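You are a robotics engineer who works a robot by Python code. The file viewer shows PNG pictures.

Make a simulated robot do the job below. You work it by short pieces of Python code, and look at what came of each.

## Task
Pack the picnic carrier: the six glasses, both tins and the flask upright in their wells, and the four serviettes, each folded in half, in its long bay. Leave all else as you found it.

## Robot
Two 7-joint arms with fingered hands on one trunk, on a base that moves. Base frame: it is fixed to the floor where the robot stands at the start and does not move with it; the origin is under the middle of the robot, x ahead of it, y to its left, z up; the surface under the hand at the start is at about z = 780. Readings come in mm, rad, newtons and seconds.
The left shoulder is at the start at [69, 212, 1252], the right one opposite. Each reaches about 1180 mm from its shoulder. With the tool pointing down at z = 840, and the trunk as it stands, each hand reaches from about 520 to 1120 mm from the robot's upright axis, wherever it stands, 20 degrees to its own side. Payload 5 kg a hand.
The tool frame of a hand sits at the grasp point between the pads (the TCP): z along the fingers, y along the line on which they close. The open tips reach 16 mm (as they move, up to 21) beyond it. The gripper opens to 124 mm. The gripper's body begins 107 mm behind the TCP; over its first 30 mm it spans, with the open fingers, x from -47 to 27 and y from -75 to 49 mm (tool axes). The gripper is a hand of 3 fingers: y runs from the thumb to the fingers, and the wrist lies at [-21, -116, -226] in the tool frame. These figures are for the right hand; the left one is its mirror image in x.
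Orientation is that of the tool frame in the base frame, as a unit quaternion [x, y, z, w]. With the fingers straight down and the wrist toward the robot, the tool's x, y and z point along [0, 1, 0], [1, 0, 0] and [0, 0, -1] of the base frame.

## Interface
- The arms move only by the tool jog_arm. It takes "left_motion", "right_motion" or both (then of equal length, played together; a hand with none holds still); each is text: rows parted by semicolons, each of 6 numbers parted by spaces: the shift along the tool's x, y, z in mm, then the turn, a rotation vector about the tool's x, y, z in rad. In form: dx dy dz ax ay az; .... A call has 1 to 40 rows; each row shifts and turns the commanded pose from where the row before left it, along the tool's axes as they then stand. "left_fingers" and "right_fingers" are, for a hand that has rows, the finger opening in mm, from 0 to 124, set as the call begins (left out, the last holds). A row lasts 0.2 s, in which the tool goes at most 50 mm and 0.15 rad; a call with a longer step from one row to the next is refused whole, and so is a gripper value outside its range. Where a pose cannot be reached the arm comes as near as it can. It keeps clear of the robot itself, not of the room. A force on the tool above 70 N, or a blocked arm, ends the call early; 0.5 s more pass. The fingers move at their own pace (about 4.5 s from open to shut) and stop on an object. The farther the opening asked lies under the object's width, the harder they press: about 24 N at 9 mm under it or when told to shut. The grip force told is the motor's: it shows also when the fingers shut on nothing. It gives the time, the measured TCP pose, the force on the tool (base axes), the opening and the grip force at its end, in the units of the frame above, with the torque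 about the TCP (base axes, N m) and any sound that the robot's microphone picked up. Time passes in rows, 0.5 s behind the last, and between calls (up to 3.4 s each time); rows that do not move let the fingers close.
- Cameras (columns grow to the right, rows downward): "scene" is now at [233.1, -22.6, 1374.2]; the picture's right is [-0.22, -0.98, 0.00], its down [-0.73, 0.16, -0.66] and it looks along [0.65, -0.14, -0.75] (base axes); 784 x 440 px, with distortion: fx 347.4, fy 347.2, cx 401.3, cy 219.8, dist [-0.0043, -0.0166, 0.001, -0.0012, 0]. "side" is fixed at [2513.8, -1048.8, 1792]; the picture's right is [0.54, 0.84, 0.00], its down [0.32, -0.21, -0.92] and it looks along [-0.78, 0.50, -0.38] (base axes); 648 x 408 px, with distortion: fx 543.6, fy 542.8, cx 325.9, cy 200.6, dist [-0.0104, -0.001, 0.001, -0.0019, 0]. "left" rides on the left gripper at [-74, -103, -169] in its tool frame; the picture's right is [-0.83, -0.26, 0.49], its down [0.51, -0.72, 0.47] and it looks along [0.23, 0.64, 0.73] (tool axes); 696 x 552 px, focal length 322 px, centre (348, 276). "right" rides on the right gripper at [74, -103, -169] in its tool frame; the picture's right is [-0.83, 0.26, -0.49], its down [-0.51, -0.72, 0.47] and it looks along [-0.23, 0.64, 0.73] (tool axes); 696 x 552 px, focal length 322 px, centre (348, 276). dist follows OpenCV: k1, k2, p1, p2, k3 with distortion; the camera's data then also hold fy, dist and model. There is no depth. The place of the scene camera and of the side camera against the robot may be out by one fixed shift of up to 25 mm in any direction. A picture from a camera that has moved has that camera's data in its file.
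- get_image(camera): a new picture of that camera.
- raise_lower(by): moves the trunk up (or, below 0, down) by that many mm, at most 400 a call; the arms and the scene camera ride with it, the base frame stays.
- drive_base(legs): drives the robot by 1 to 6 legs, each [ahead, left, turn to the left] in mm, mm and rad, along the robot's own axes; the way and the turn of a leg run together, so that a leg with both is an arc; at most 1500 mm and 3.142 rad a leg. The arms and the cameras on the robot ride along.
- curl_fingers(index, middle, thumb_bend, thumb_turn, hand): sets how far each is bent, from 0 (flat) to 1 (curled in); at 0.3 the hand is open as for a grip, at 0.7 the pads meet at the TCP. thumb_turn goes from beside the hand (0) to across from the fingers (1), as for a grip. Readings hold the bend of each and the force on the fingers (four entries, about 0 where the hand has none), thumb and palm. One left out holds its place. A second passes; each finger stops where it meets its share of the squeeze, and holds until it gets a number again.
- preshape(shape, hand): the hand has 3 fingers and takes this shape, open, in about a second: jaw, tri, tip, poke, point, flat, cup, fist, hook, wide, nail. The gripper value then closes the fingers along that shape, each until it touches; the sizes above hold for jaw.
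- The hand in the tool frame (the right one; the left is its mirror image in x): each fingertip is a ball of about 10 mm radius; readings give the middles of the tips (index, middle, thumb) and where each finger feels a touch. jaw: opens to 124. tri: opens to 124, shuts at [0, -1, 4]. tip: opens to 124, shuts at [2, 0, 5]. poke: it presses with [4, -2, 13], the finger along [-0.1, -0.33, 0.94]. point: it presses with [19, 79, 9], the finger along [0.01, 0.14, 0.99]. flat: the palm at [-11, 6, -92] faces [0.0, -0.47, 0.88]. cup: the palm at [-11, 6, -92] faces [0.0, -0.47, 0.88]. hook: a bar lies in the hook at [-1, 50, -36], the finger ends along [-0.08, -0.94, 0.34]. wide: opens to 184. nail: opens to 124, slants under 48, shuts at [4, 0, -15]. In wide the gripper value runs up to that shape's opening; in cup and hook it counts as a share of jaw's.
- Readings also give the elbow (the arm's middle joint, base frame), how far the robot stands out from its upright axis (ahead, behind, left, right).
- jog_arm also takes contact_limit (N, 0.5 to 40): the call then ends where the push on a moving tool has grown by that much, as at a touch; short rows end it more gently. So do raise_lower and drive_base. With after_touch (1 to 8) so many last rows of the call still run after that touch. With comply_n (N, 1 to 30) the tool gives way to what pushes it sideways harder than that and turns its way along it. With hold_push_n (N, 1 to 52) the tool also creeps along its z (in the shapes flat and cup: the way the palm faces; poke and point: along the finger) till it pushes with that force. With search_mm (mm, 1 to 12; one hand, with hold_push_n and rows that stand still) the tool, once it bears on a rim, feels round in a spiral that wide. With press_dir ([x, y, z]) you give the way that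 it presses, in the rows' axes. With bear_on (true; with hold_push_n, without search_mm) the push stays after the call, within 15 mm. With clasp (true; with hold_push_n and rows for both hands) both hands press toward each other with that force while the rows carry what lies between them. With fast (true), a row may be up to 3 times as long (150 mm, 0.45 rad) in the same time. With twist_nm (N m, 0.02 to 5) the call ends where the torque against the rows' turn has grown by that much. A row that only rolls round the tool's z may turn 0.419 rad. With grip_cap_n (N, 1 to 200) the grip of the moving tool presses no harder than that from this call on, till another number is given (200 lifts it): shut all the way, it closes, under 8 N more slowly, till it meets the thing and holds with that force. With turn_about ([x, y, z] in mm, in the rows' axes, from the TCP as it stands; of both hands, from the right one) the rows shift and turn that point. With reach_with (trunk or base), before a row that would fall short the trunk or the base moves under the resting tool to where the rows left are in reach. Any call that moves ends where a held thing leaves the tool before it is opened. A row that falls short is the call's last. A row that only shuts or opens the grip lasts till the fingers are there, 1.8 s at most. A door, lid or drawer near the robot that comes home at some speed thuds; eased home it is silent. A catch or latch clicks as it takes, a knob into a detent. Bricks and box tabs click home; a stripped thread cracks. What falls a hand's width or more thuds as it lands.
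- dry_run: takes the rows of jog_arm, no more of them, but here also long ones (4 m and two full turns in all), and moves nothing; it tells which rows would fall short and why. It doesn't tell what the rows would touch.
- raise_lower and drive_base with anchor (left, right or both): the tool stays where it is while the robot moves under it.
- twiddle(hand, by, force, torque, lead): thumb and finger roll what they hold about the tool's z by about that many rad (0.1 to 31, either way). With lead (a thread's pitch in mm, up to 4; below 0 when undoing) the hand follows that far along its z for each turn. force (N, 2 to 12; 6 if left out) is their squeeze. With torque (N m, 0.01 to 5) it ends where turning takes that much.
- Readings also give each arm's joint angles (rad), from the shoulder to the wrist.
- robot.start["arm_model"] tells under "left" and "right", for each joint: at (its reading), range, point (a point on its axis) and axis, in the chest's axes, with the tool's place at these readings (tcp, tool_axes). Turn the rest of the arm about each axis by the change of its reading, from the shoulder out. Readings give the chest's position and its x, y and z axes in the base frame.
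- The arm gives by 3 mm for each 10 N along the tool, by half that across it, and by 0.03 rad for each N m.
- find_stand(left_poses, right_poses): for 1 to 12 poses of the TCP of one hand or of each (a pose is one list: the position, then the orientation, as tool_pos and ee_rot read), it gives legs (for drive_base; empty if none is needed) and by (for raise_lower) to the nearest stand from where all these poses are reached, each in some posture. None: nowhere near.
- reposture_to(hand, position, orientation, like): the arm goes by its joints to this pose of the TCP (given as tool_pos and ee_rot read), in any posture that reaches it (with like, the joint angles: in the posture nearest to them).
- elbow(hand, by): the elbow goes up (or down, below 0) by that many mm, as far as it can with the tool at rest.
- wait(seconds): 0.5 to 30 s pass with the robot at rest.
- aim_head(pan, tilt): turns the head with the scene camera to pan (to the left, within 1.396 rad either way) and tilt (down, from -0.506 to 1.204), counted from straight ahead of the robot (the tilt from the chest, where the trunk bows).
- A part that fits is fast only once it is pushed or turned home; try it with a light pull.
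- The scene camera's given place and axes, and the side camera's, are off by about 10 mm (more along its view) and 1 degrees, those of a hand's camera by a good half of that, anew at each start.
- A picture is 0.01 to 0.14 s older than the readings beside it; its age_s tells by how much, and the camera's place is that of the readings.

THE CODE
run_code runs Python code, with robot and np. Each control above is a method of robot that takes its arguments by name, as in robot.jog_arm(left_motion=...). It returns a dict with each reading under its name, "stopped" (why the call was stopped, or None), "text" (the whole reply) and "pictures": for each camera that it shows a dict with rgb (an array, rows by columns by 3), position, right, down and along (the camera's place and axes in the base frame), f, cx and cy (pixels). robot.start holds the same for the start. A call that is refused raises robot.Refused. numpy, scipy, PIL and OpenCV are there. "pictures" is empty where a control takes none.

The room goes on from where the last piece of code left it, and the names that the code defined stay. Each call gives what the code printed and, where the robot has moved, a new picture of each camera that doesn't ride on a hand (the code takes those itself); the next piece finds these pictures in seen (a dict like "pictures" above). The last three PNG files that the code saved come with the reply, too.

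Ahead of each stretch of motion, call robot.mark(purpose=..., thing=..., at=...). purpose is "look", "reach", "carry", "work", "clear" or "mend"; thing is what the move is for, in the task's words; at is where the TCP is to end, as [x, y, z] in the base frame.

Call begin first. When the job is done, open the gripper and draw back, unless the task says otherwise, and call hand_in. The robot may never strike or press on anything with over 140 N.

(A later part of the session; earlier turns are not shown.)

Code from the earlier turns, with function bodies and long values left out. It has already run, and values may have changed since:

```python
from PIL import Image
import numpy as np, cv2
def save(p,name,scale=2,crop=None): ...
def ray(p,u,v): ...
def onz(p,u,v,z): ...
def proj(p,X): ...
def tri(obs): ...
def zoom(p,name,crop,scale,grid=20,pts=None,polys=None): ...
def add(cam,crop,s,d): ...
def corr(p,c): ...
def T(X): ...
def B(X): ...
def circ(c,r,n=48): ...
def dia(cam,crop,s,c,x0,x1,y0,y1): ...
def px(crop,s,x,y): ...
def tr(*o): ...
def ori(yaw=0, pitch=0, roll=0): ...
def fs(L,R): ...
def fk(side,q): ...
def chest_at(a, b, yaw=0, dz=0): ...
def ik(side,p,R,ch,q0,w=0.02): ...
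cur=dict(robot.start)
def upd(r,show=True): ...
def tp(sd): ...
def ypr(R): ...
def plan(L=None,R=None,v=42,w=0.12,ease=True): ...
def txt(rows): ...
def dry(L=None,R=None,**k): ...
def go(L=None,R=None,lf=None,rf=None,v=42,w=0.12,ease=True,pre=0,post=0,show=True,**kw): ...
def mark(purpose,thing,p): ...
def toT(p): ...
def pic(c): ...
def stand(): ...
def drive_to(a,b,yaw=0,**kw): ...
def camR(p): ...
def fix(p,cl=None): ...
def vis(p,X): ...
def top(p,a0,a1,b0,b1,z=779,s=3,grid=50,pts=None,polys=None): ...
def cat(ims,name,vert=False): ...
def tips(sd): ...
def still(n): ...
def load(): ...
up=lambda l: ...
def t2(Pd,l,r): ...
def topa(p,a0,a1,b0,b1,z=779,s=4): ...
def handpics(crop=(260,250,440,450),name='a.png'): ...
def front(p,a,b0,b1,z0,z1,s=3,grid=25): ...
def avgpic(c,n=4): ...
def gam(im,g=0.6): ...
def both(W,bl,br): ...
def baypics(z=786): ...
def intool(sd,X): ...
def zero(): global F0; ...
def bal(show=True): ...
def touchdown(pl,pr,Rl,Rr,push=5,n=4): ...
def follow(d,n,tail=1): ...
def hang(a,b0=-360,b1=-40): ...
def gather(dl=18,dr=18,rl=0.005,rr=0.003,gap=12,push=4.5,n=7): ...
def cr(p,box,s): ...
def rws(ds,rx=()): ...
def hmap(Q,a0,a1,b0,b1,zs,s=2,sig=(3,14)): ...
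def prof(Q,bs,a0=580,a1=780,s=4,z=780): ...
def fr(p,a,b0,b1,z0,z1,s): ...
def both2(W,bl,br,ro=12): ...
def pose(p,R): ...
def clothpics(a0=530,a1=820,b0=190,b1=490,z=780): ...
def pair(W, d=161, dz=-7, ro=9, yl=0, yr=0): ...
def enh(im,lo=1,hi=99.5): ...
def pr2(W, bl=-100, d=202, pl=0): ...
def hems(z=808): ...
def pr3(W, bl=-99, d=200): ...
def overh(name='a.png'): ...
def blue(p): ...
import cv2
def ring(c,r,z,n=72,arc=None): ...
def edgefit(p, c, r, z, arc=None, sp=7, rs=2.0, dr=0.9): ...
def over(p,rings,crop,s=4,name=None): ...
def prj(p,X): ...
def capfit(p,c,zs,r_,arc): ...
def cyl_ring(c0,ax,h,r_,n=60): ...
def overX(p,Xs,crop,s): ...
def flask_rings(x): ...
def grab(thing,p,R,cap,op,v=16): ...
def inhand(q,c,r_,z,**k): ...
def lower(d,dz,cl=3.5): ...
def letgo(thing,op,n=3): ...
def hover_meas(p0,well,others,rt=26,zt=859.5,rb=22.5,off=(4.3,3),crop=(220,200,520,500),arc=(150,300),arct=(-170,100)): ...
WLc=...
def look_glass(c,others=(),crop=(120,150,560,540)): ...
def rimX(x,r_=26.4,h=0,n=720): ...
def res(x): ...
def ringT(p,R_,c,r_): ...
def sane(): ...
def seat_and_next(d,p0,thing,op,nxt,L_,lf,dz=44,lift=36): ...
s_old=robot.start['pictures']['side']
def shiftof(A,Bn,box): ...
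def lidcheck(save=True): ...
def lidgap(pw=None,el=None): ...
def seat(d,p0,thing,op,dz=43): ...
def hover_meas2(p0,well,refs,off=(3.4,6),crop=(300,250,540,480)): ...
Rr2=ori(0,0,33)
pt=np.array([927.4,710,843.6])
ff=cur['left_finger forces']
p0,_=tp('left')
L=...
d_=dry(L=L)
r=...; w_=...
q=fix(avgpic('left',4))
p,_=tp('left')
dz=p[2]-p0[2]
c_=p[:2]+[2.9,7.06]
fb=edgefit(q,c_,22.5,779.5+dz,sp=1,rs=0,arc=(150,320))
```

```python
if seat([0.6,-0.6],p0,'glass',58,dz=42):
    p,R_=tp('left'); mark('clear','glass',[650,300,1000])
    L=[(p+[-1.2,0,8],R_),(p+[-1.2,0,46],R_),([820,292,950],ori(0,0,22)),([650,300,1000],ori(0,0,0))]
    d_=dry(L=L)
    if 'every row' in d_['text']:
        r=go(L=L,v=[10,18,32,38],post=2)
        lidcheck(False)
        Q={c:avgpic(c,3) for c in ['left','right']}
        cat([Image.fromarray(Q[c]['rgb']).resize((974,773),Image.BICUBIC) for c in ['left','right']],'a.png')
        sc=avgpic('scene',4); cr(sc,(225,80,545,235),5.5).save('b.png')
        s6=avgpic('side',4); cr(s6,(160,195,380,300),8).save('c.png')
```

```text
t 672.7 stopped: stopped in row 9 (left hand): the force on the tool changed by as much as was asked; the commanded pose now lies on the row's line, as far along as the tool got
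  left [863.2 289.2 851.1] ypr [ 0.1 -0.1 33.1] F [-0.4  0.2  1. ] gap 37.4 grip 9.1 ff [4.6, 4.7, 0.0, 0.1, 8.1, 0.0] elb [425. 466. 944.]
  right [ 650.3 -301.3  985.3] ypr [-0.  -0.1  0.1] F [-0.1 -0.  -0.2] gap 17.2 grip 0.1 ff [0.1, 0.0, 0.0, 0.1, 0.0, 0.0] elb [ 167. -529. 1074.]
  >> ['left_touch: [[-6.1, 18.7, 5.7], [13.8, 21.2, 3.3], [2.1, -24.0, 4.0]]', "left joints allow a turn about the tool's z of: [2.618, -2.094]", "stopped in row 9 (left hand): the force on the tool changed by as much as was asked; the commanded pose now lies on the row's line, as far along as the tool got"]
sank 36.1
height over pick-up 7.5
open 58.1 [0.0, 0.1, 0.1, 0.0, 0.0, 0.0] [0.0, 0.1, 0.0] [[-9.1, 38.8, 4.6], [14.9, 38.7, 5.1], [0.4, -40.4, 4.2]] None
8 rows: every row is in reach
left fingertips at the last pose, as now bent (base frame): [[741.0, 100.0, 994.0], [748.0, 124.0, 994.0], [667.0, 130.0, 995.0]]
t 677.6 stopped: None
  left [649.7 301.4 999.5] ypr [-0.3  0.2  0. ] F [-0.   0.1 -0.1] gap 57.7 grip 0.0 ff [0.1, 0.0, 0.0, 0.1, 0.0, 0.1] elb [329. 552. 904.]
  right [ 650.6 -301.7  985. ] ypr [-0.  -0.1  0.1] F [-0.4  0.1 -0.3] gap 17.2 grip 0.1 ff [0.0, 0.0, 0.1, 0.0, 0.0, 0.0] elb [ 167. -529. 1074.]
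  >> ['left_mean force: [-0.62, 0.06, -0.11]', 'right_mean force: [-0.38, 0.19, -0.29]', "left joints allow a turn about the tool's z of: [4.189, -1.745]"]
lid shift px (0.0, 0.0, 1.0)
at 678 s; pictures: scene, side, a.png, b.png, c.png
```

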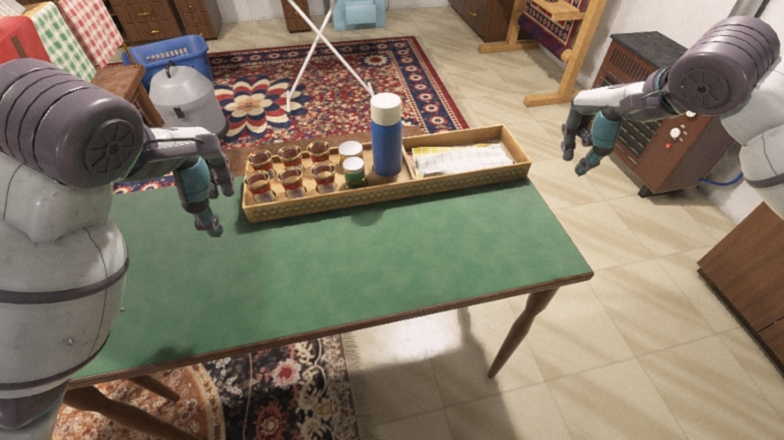

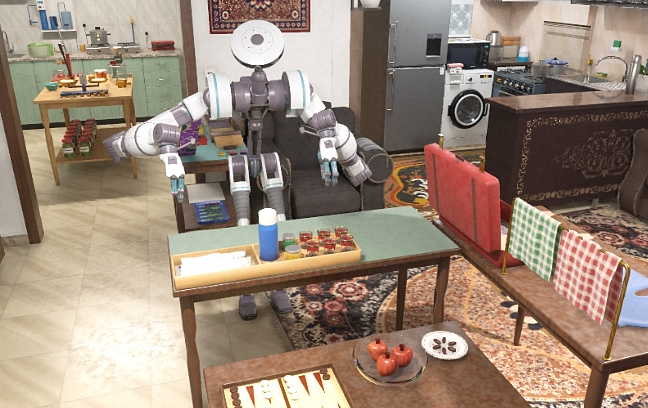

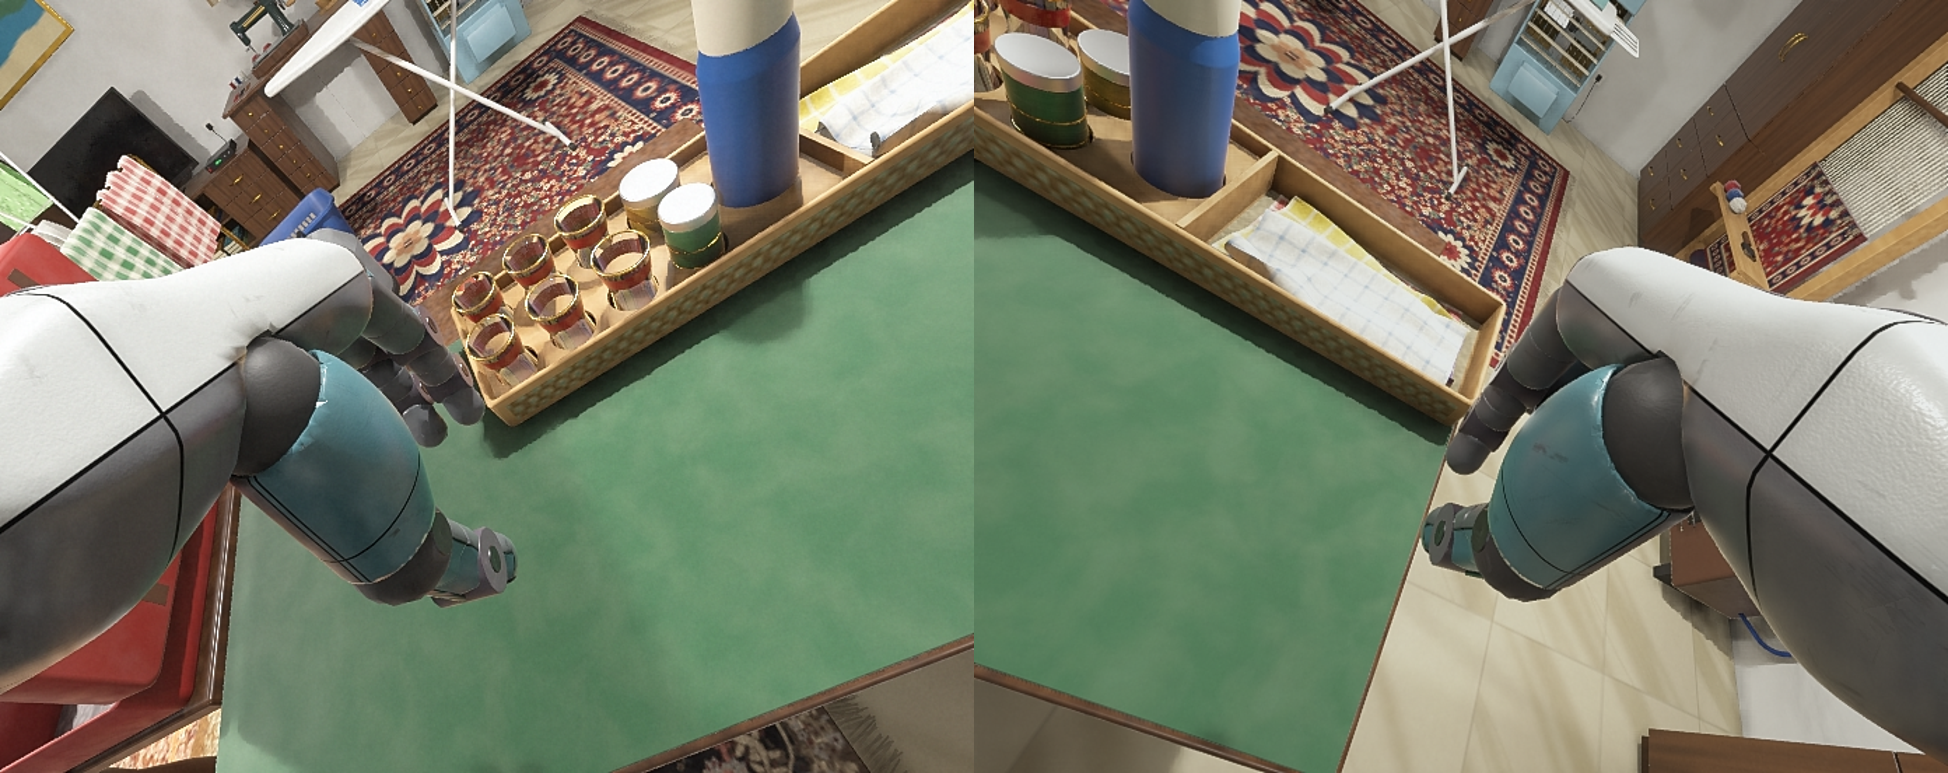

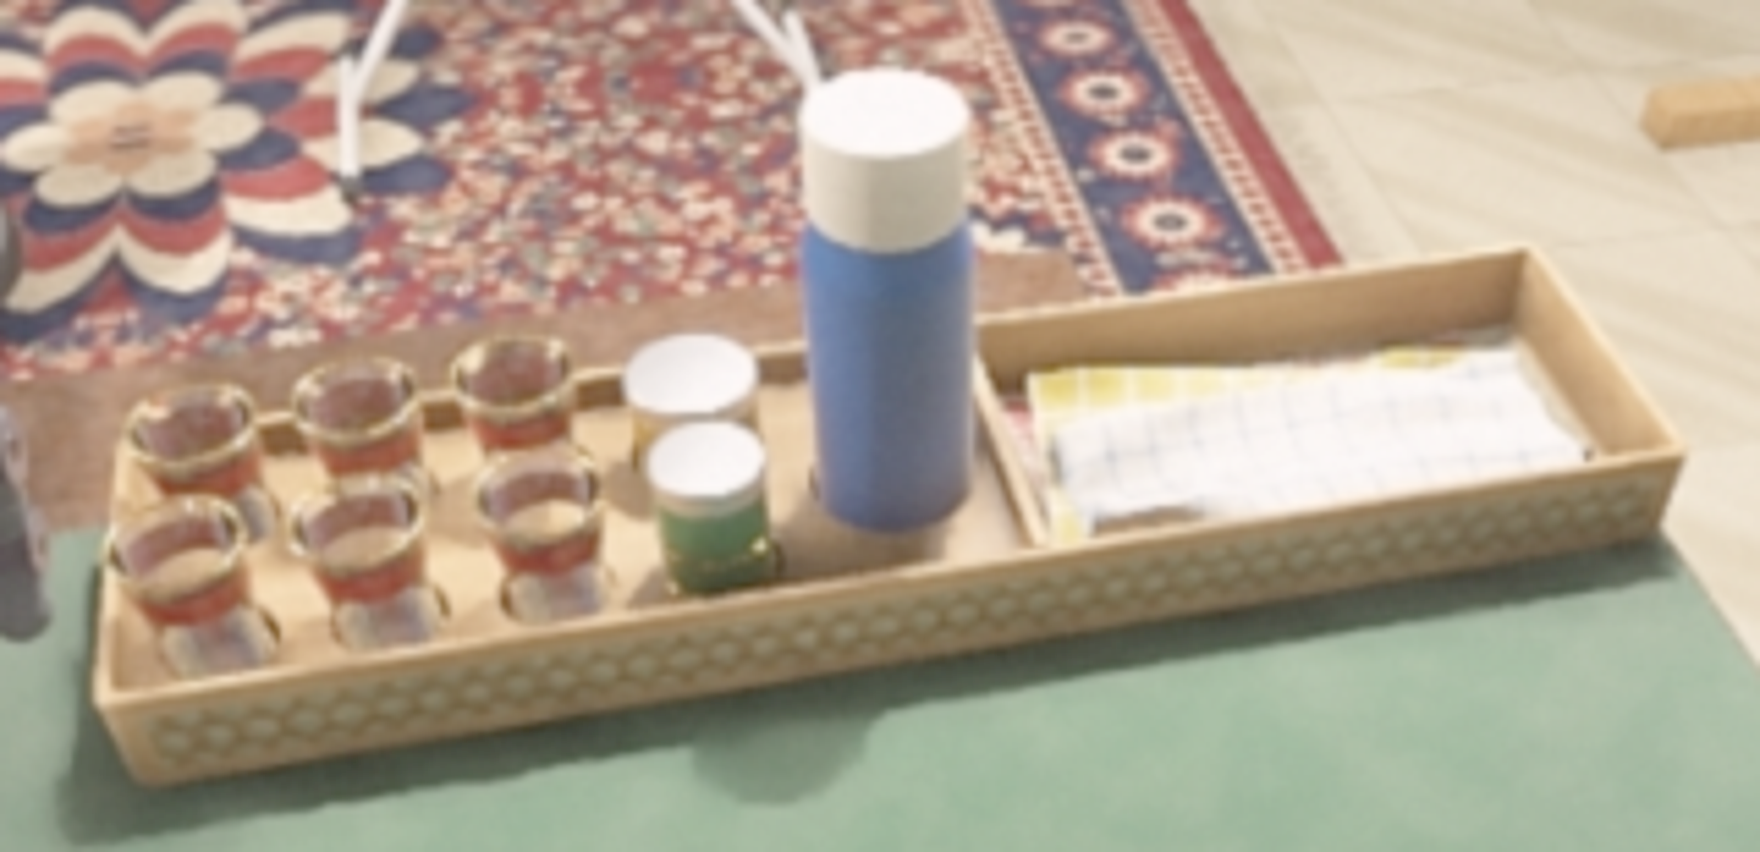

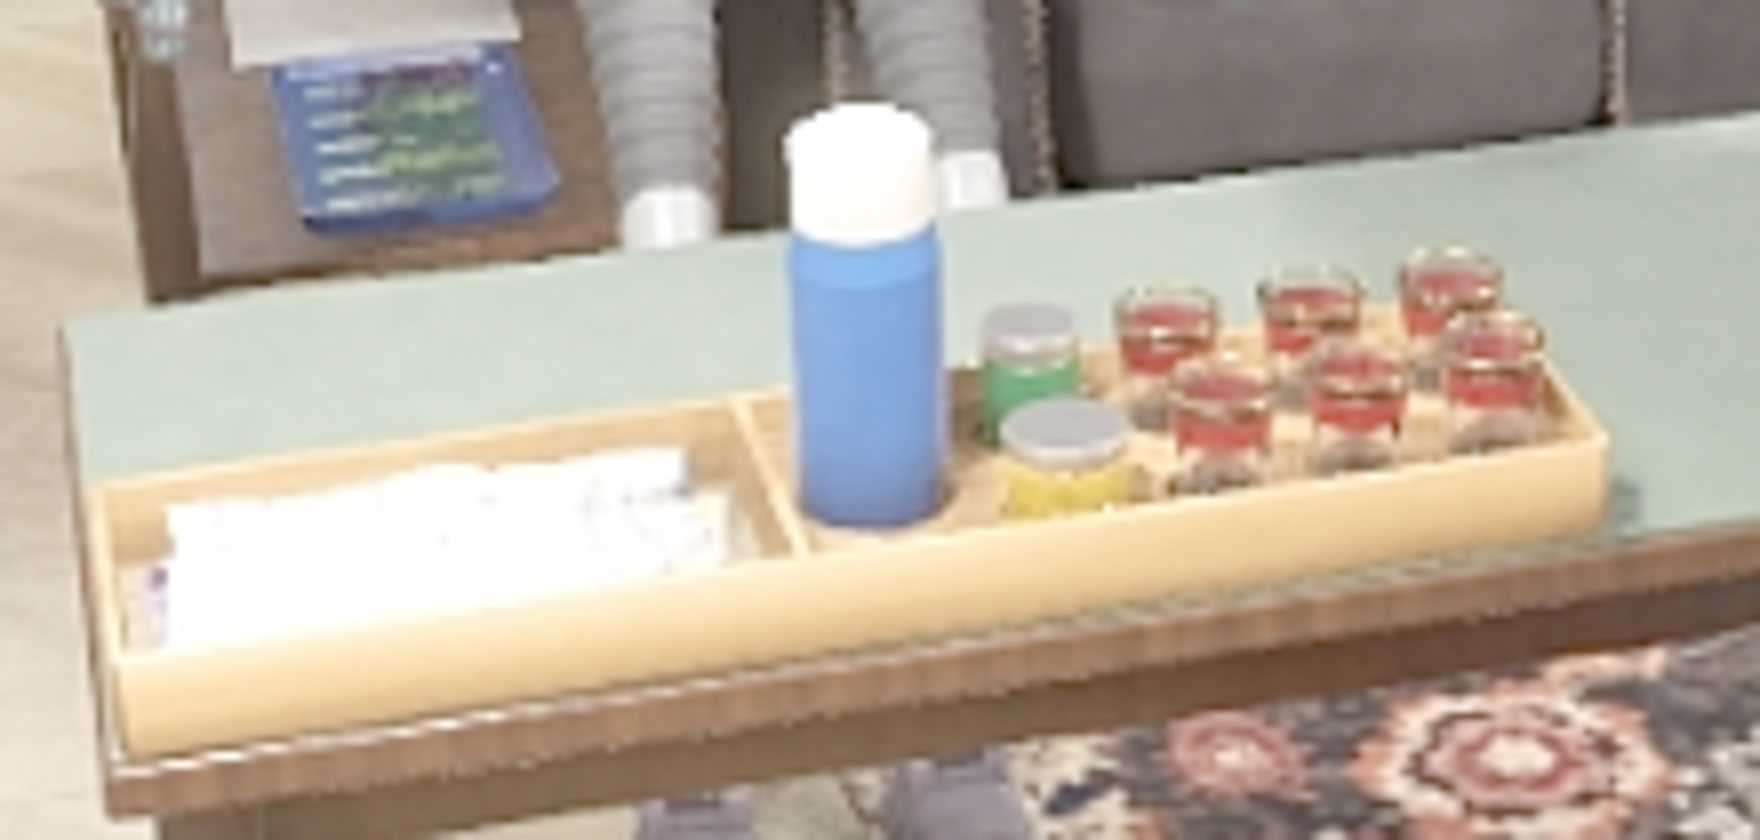

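```python
ql=fix(Q['left']); rs_=[]
for k in ['N1','N2','N3','F1','F2','F3']:
    c0=np.array(WLc[k])+[2,1]
    f=edgefit(ql,c0,26.4,866,sp=7,rs=0); print(k,'rim - well',np.round(f[0][:2]-WLc[k],1),f[1]); rs_.append((f[0][:2],26.4,866))
for k,r_,z in [('N4',24.25,869.5),('F4',29.2,853.5)]:
    f=edgefit(ql,np.array(WLc[k])+[2,1],r_,z,sp=7,rs=0); print(k,'top - well',np.round(f[0][:2]-WLc[k],1),f[1]); rs_.append((f[0][:2],r_,z))
over(ql,rs_,(305,90,560,300),6,'a.png')
A_=s_old['rgb'].astype(np.float32); B_=s6['rgb'].astype(np.float32); B_=B_*A_.mean()/B_.mean()
D=np.clip(np.abs(cv2.GaussianBlur(A_-B_,(0,0),0.8)).max(2)*4,0,255).astype(np.uint8)
cat([Image.fromarray(s_old['rgb']).resize((972,612)),Image.fromarray(np.dstack([D]*3)).resize((972,612))],'b.png')
cr(Q['right'],(150,120,400,310),6).save('c.png')
```

```text
N1 rim - well [ 1.8 -2. ] 10.7
N2 rim - well [-2.  0.] 11.1
N3 rim - well [-1.8 -4. ] 13.3
F1 rim - well [-0.5 -4.8] 10.7
F2 rim - well [ 1.8 -2.5] 11.5
F3 rim - well [3.5 1. ] 11.7
N4 top - well [0.5 1.8] 12.0
F4 top - well [-0.2 -1.8] 12.7
at 678 s; pictures: a.png, b.png, c.png
```

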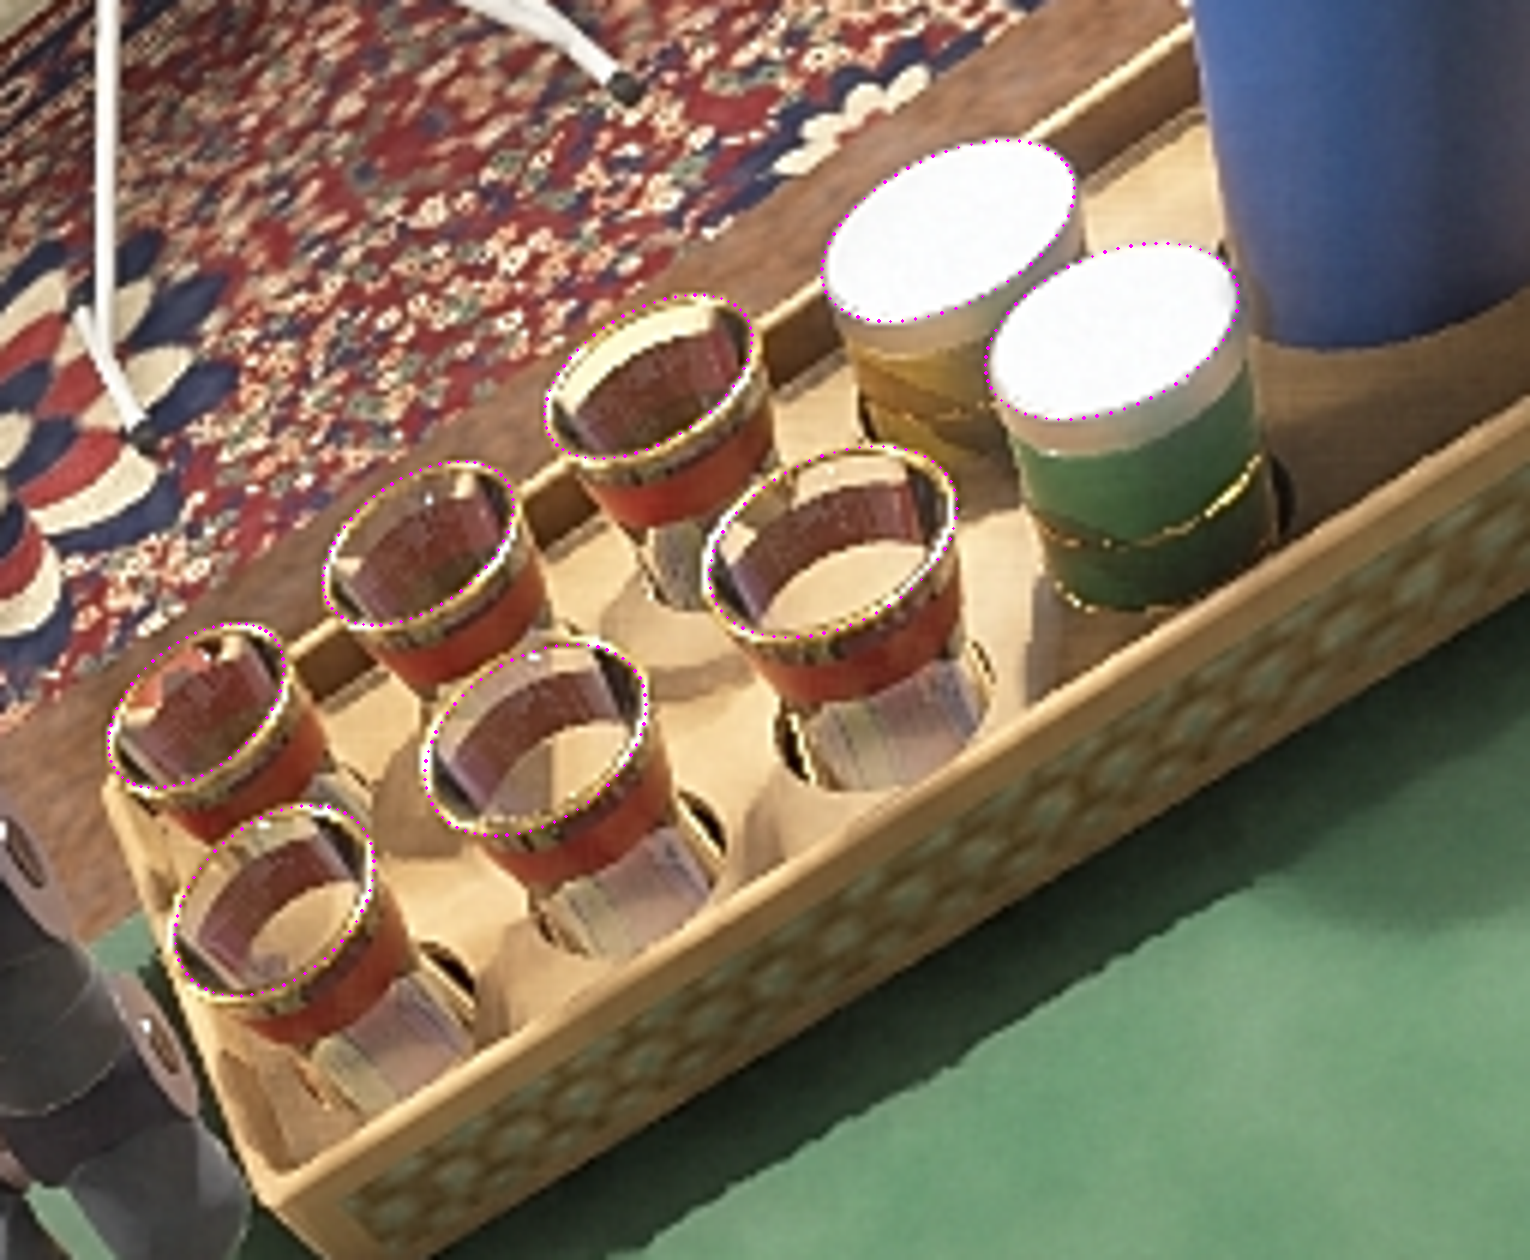

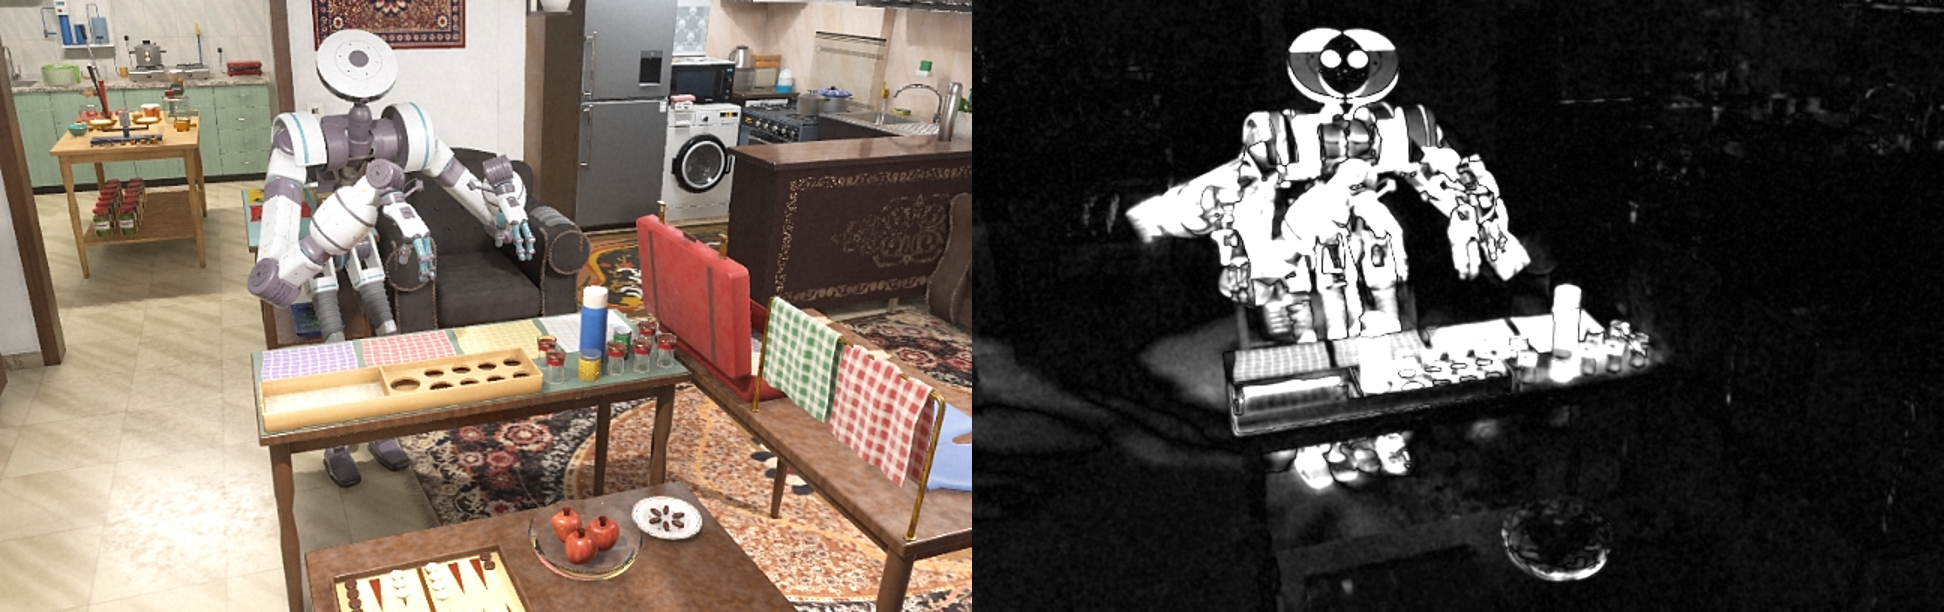

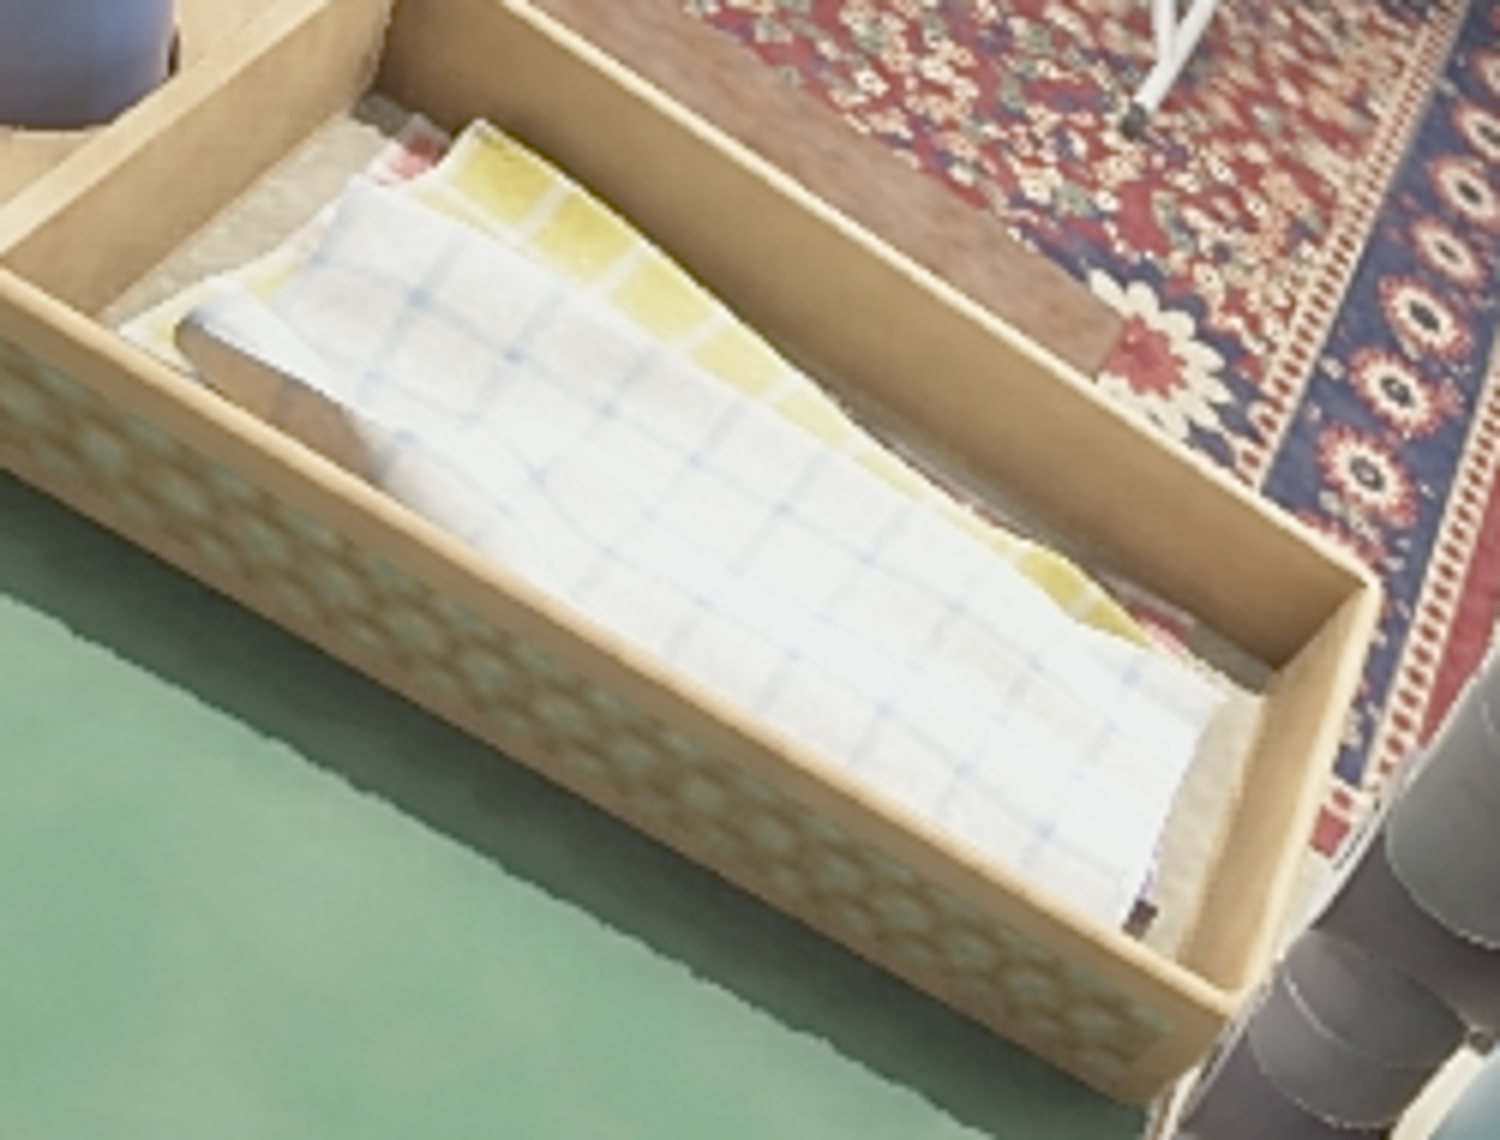

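Request:
hand_in()

```text
Handed in.
```

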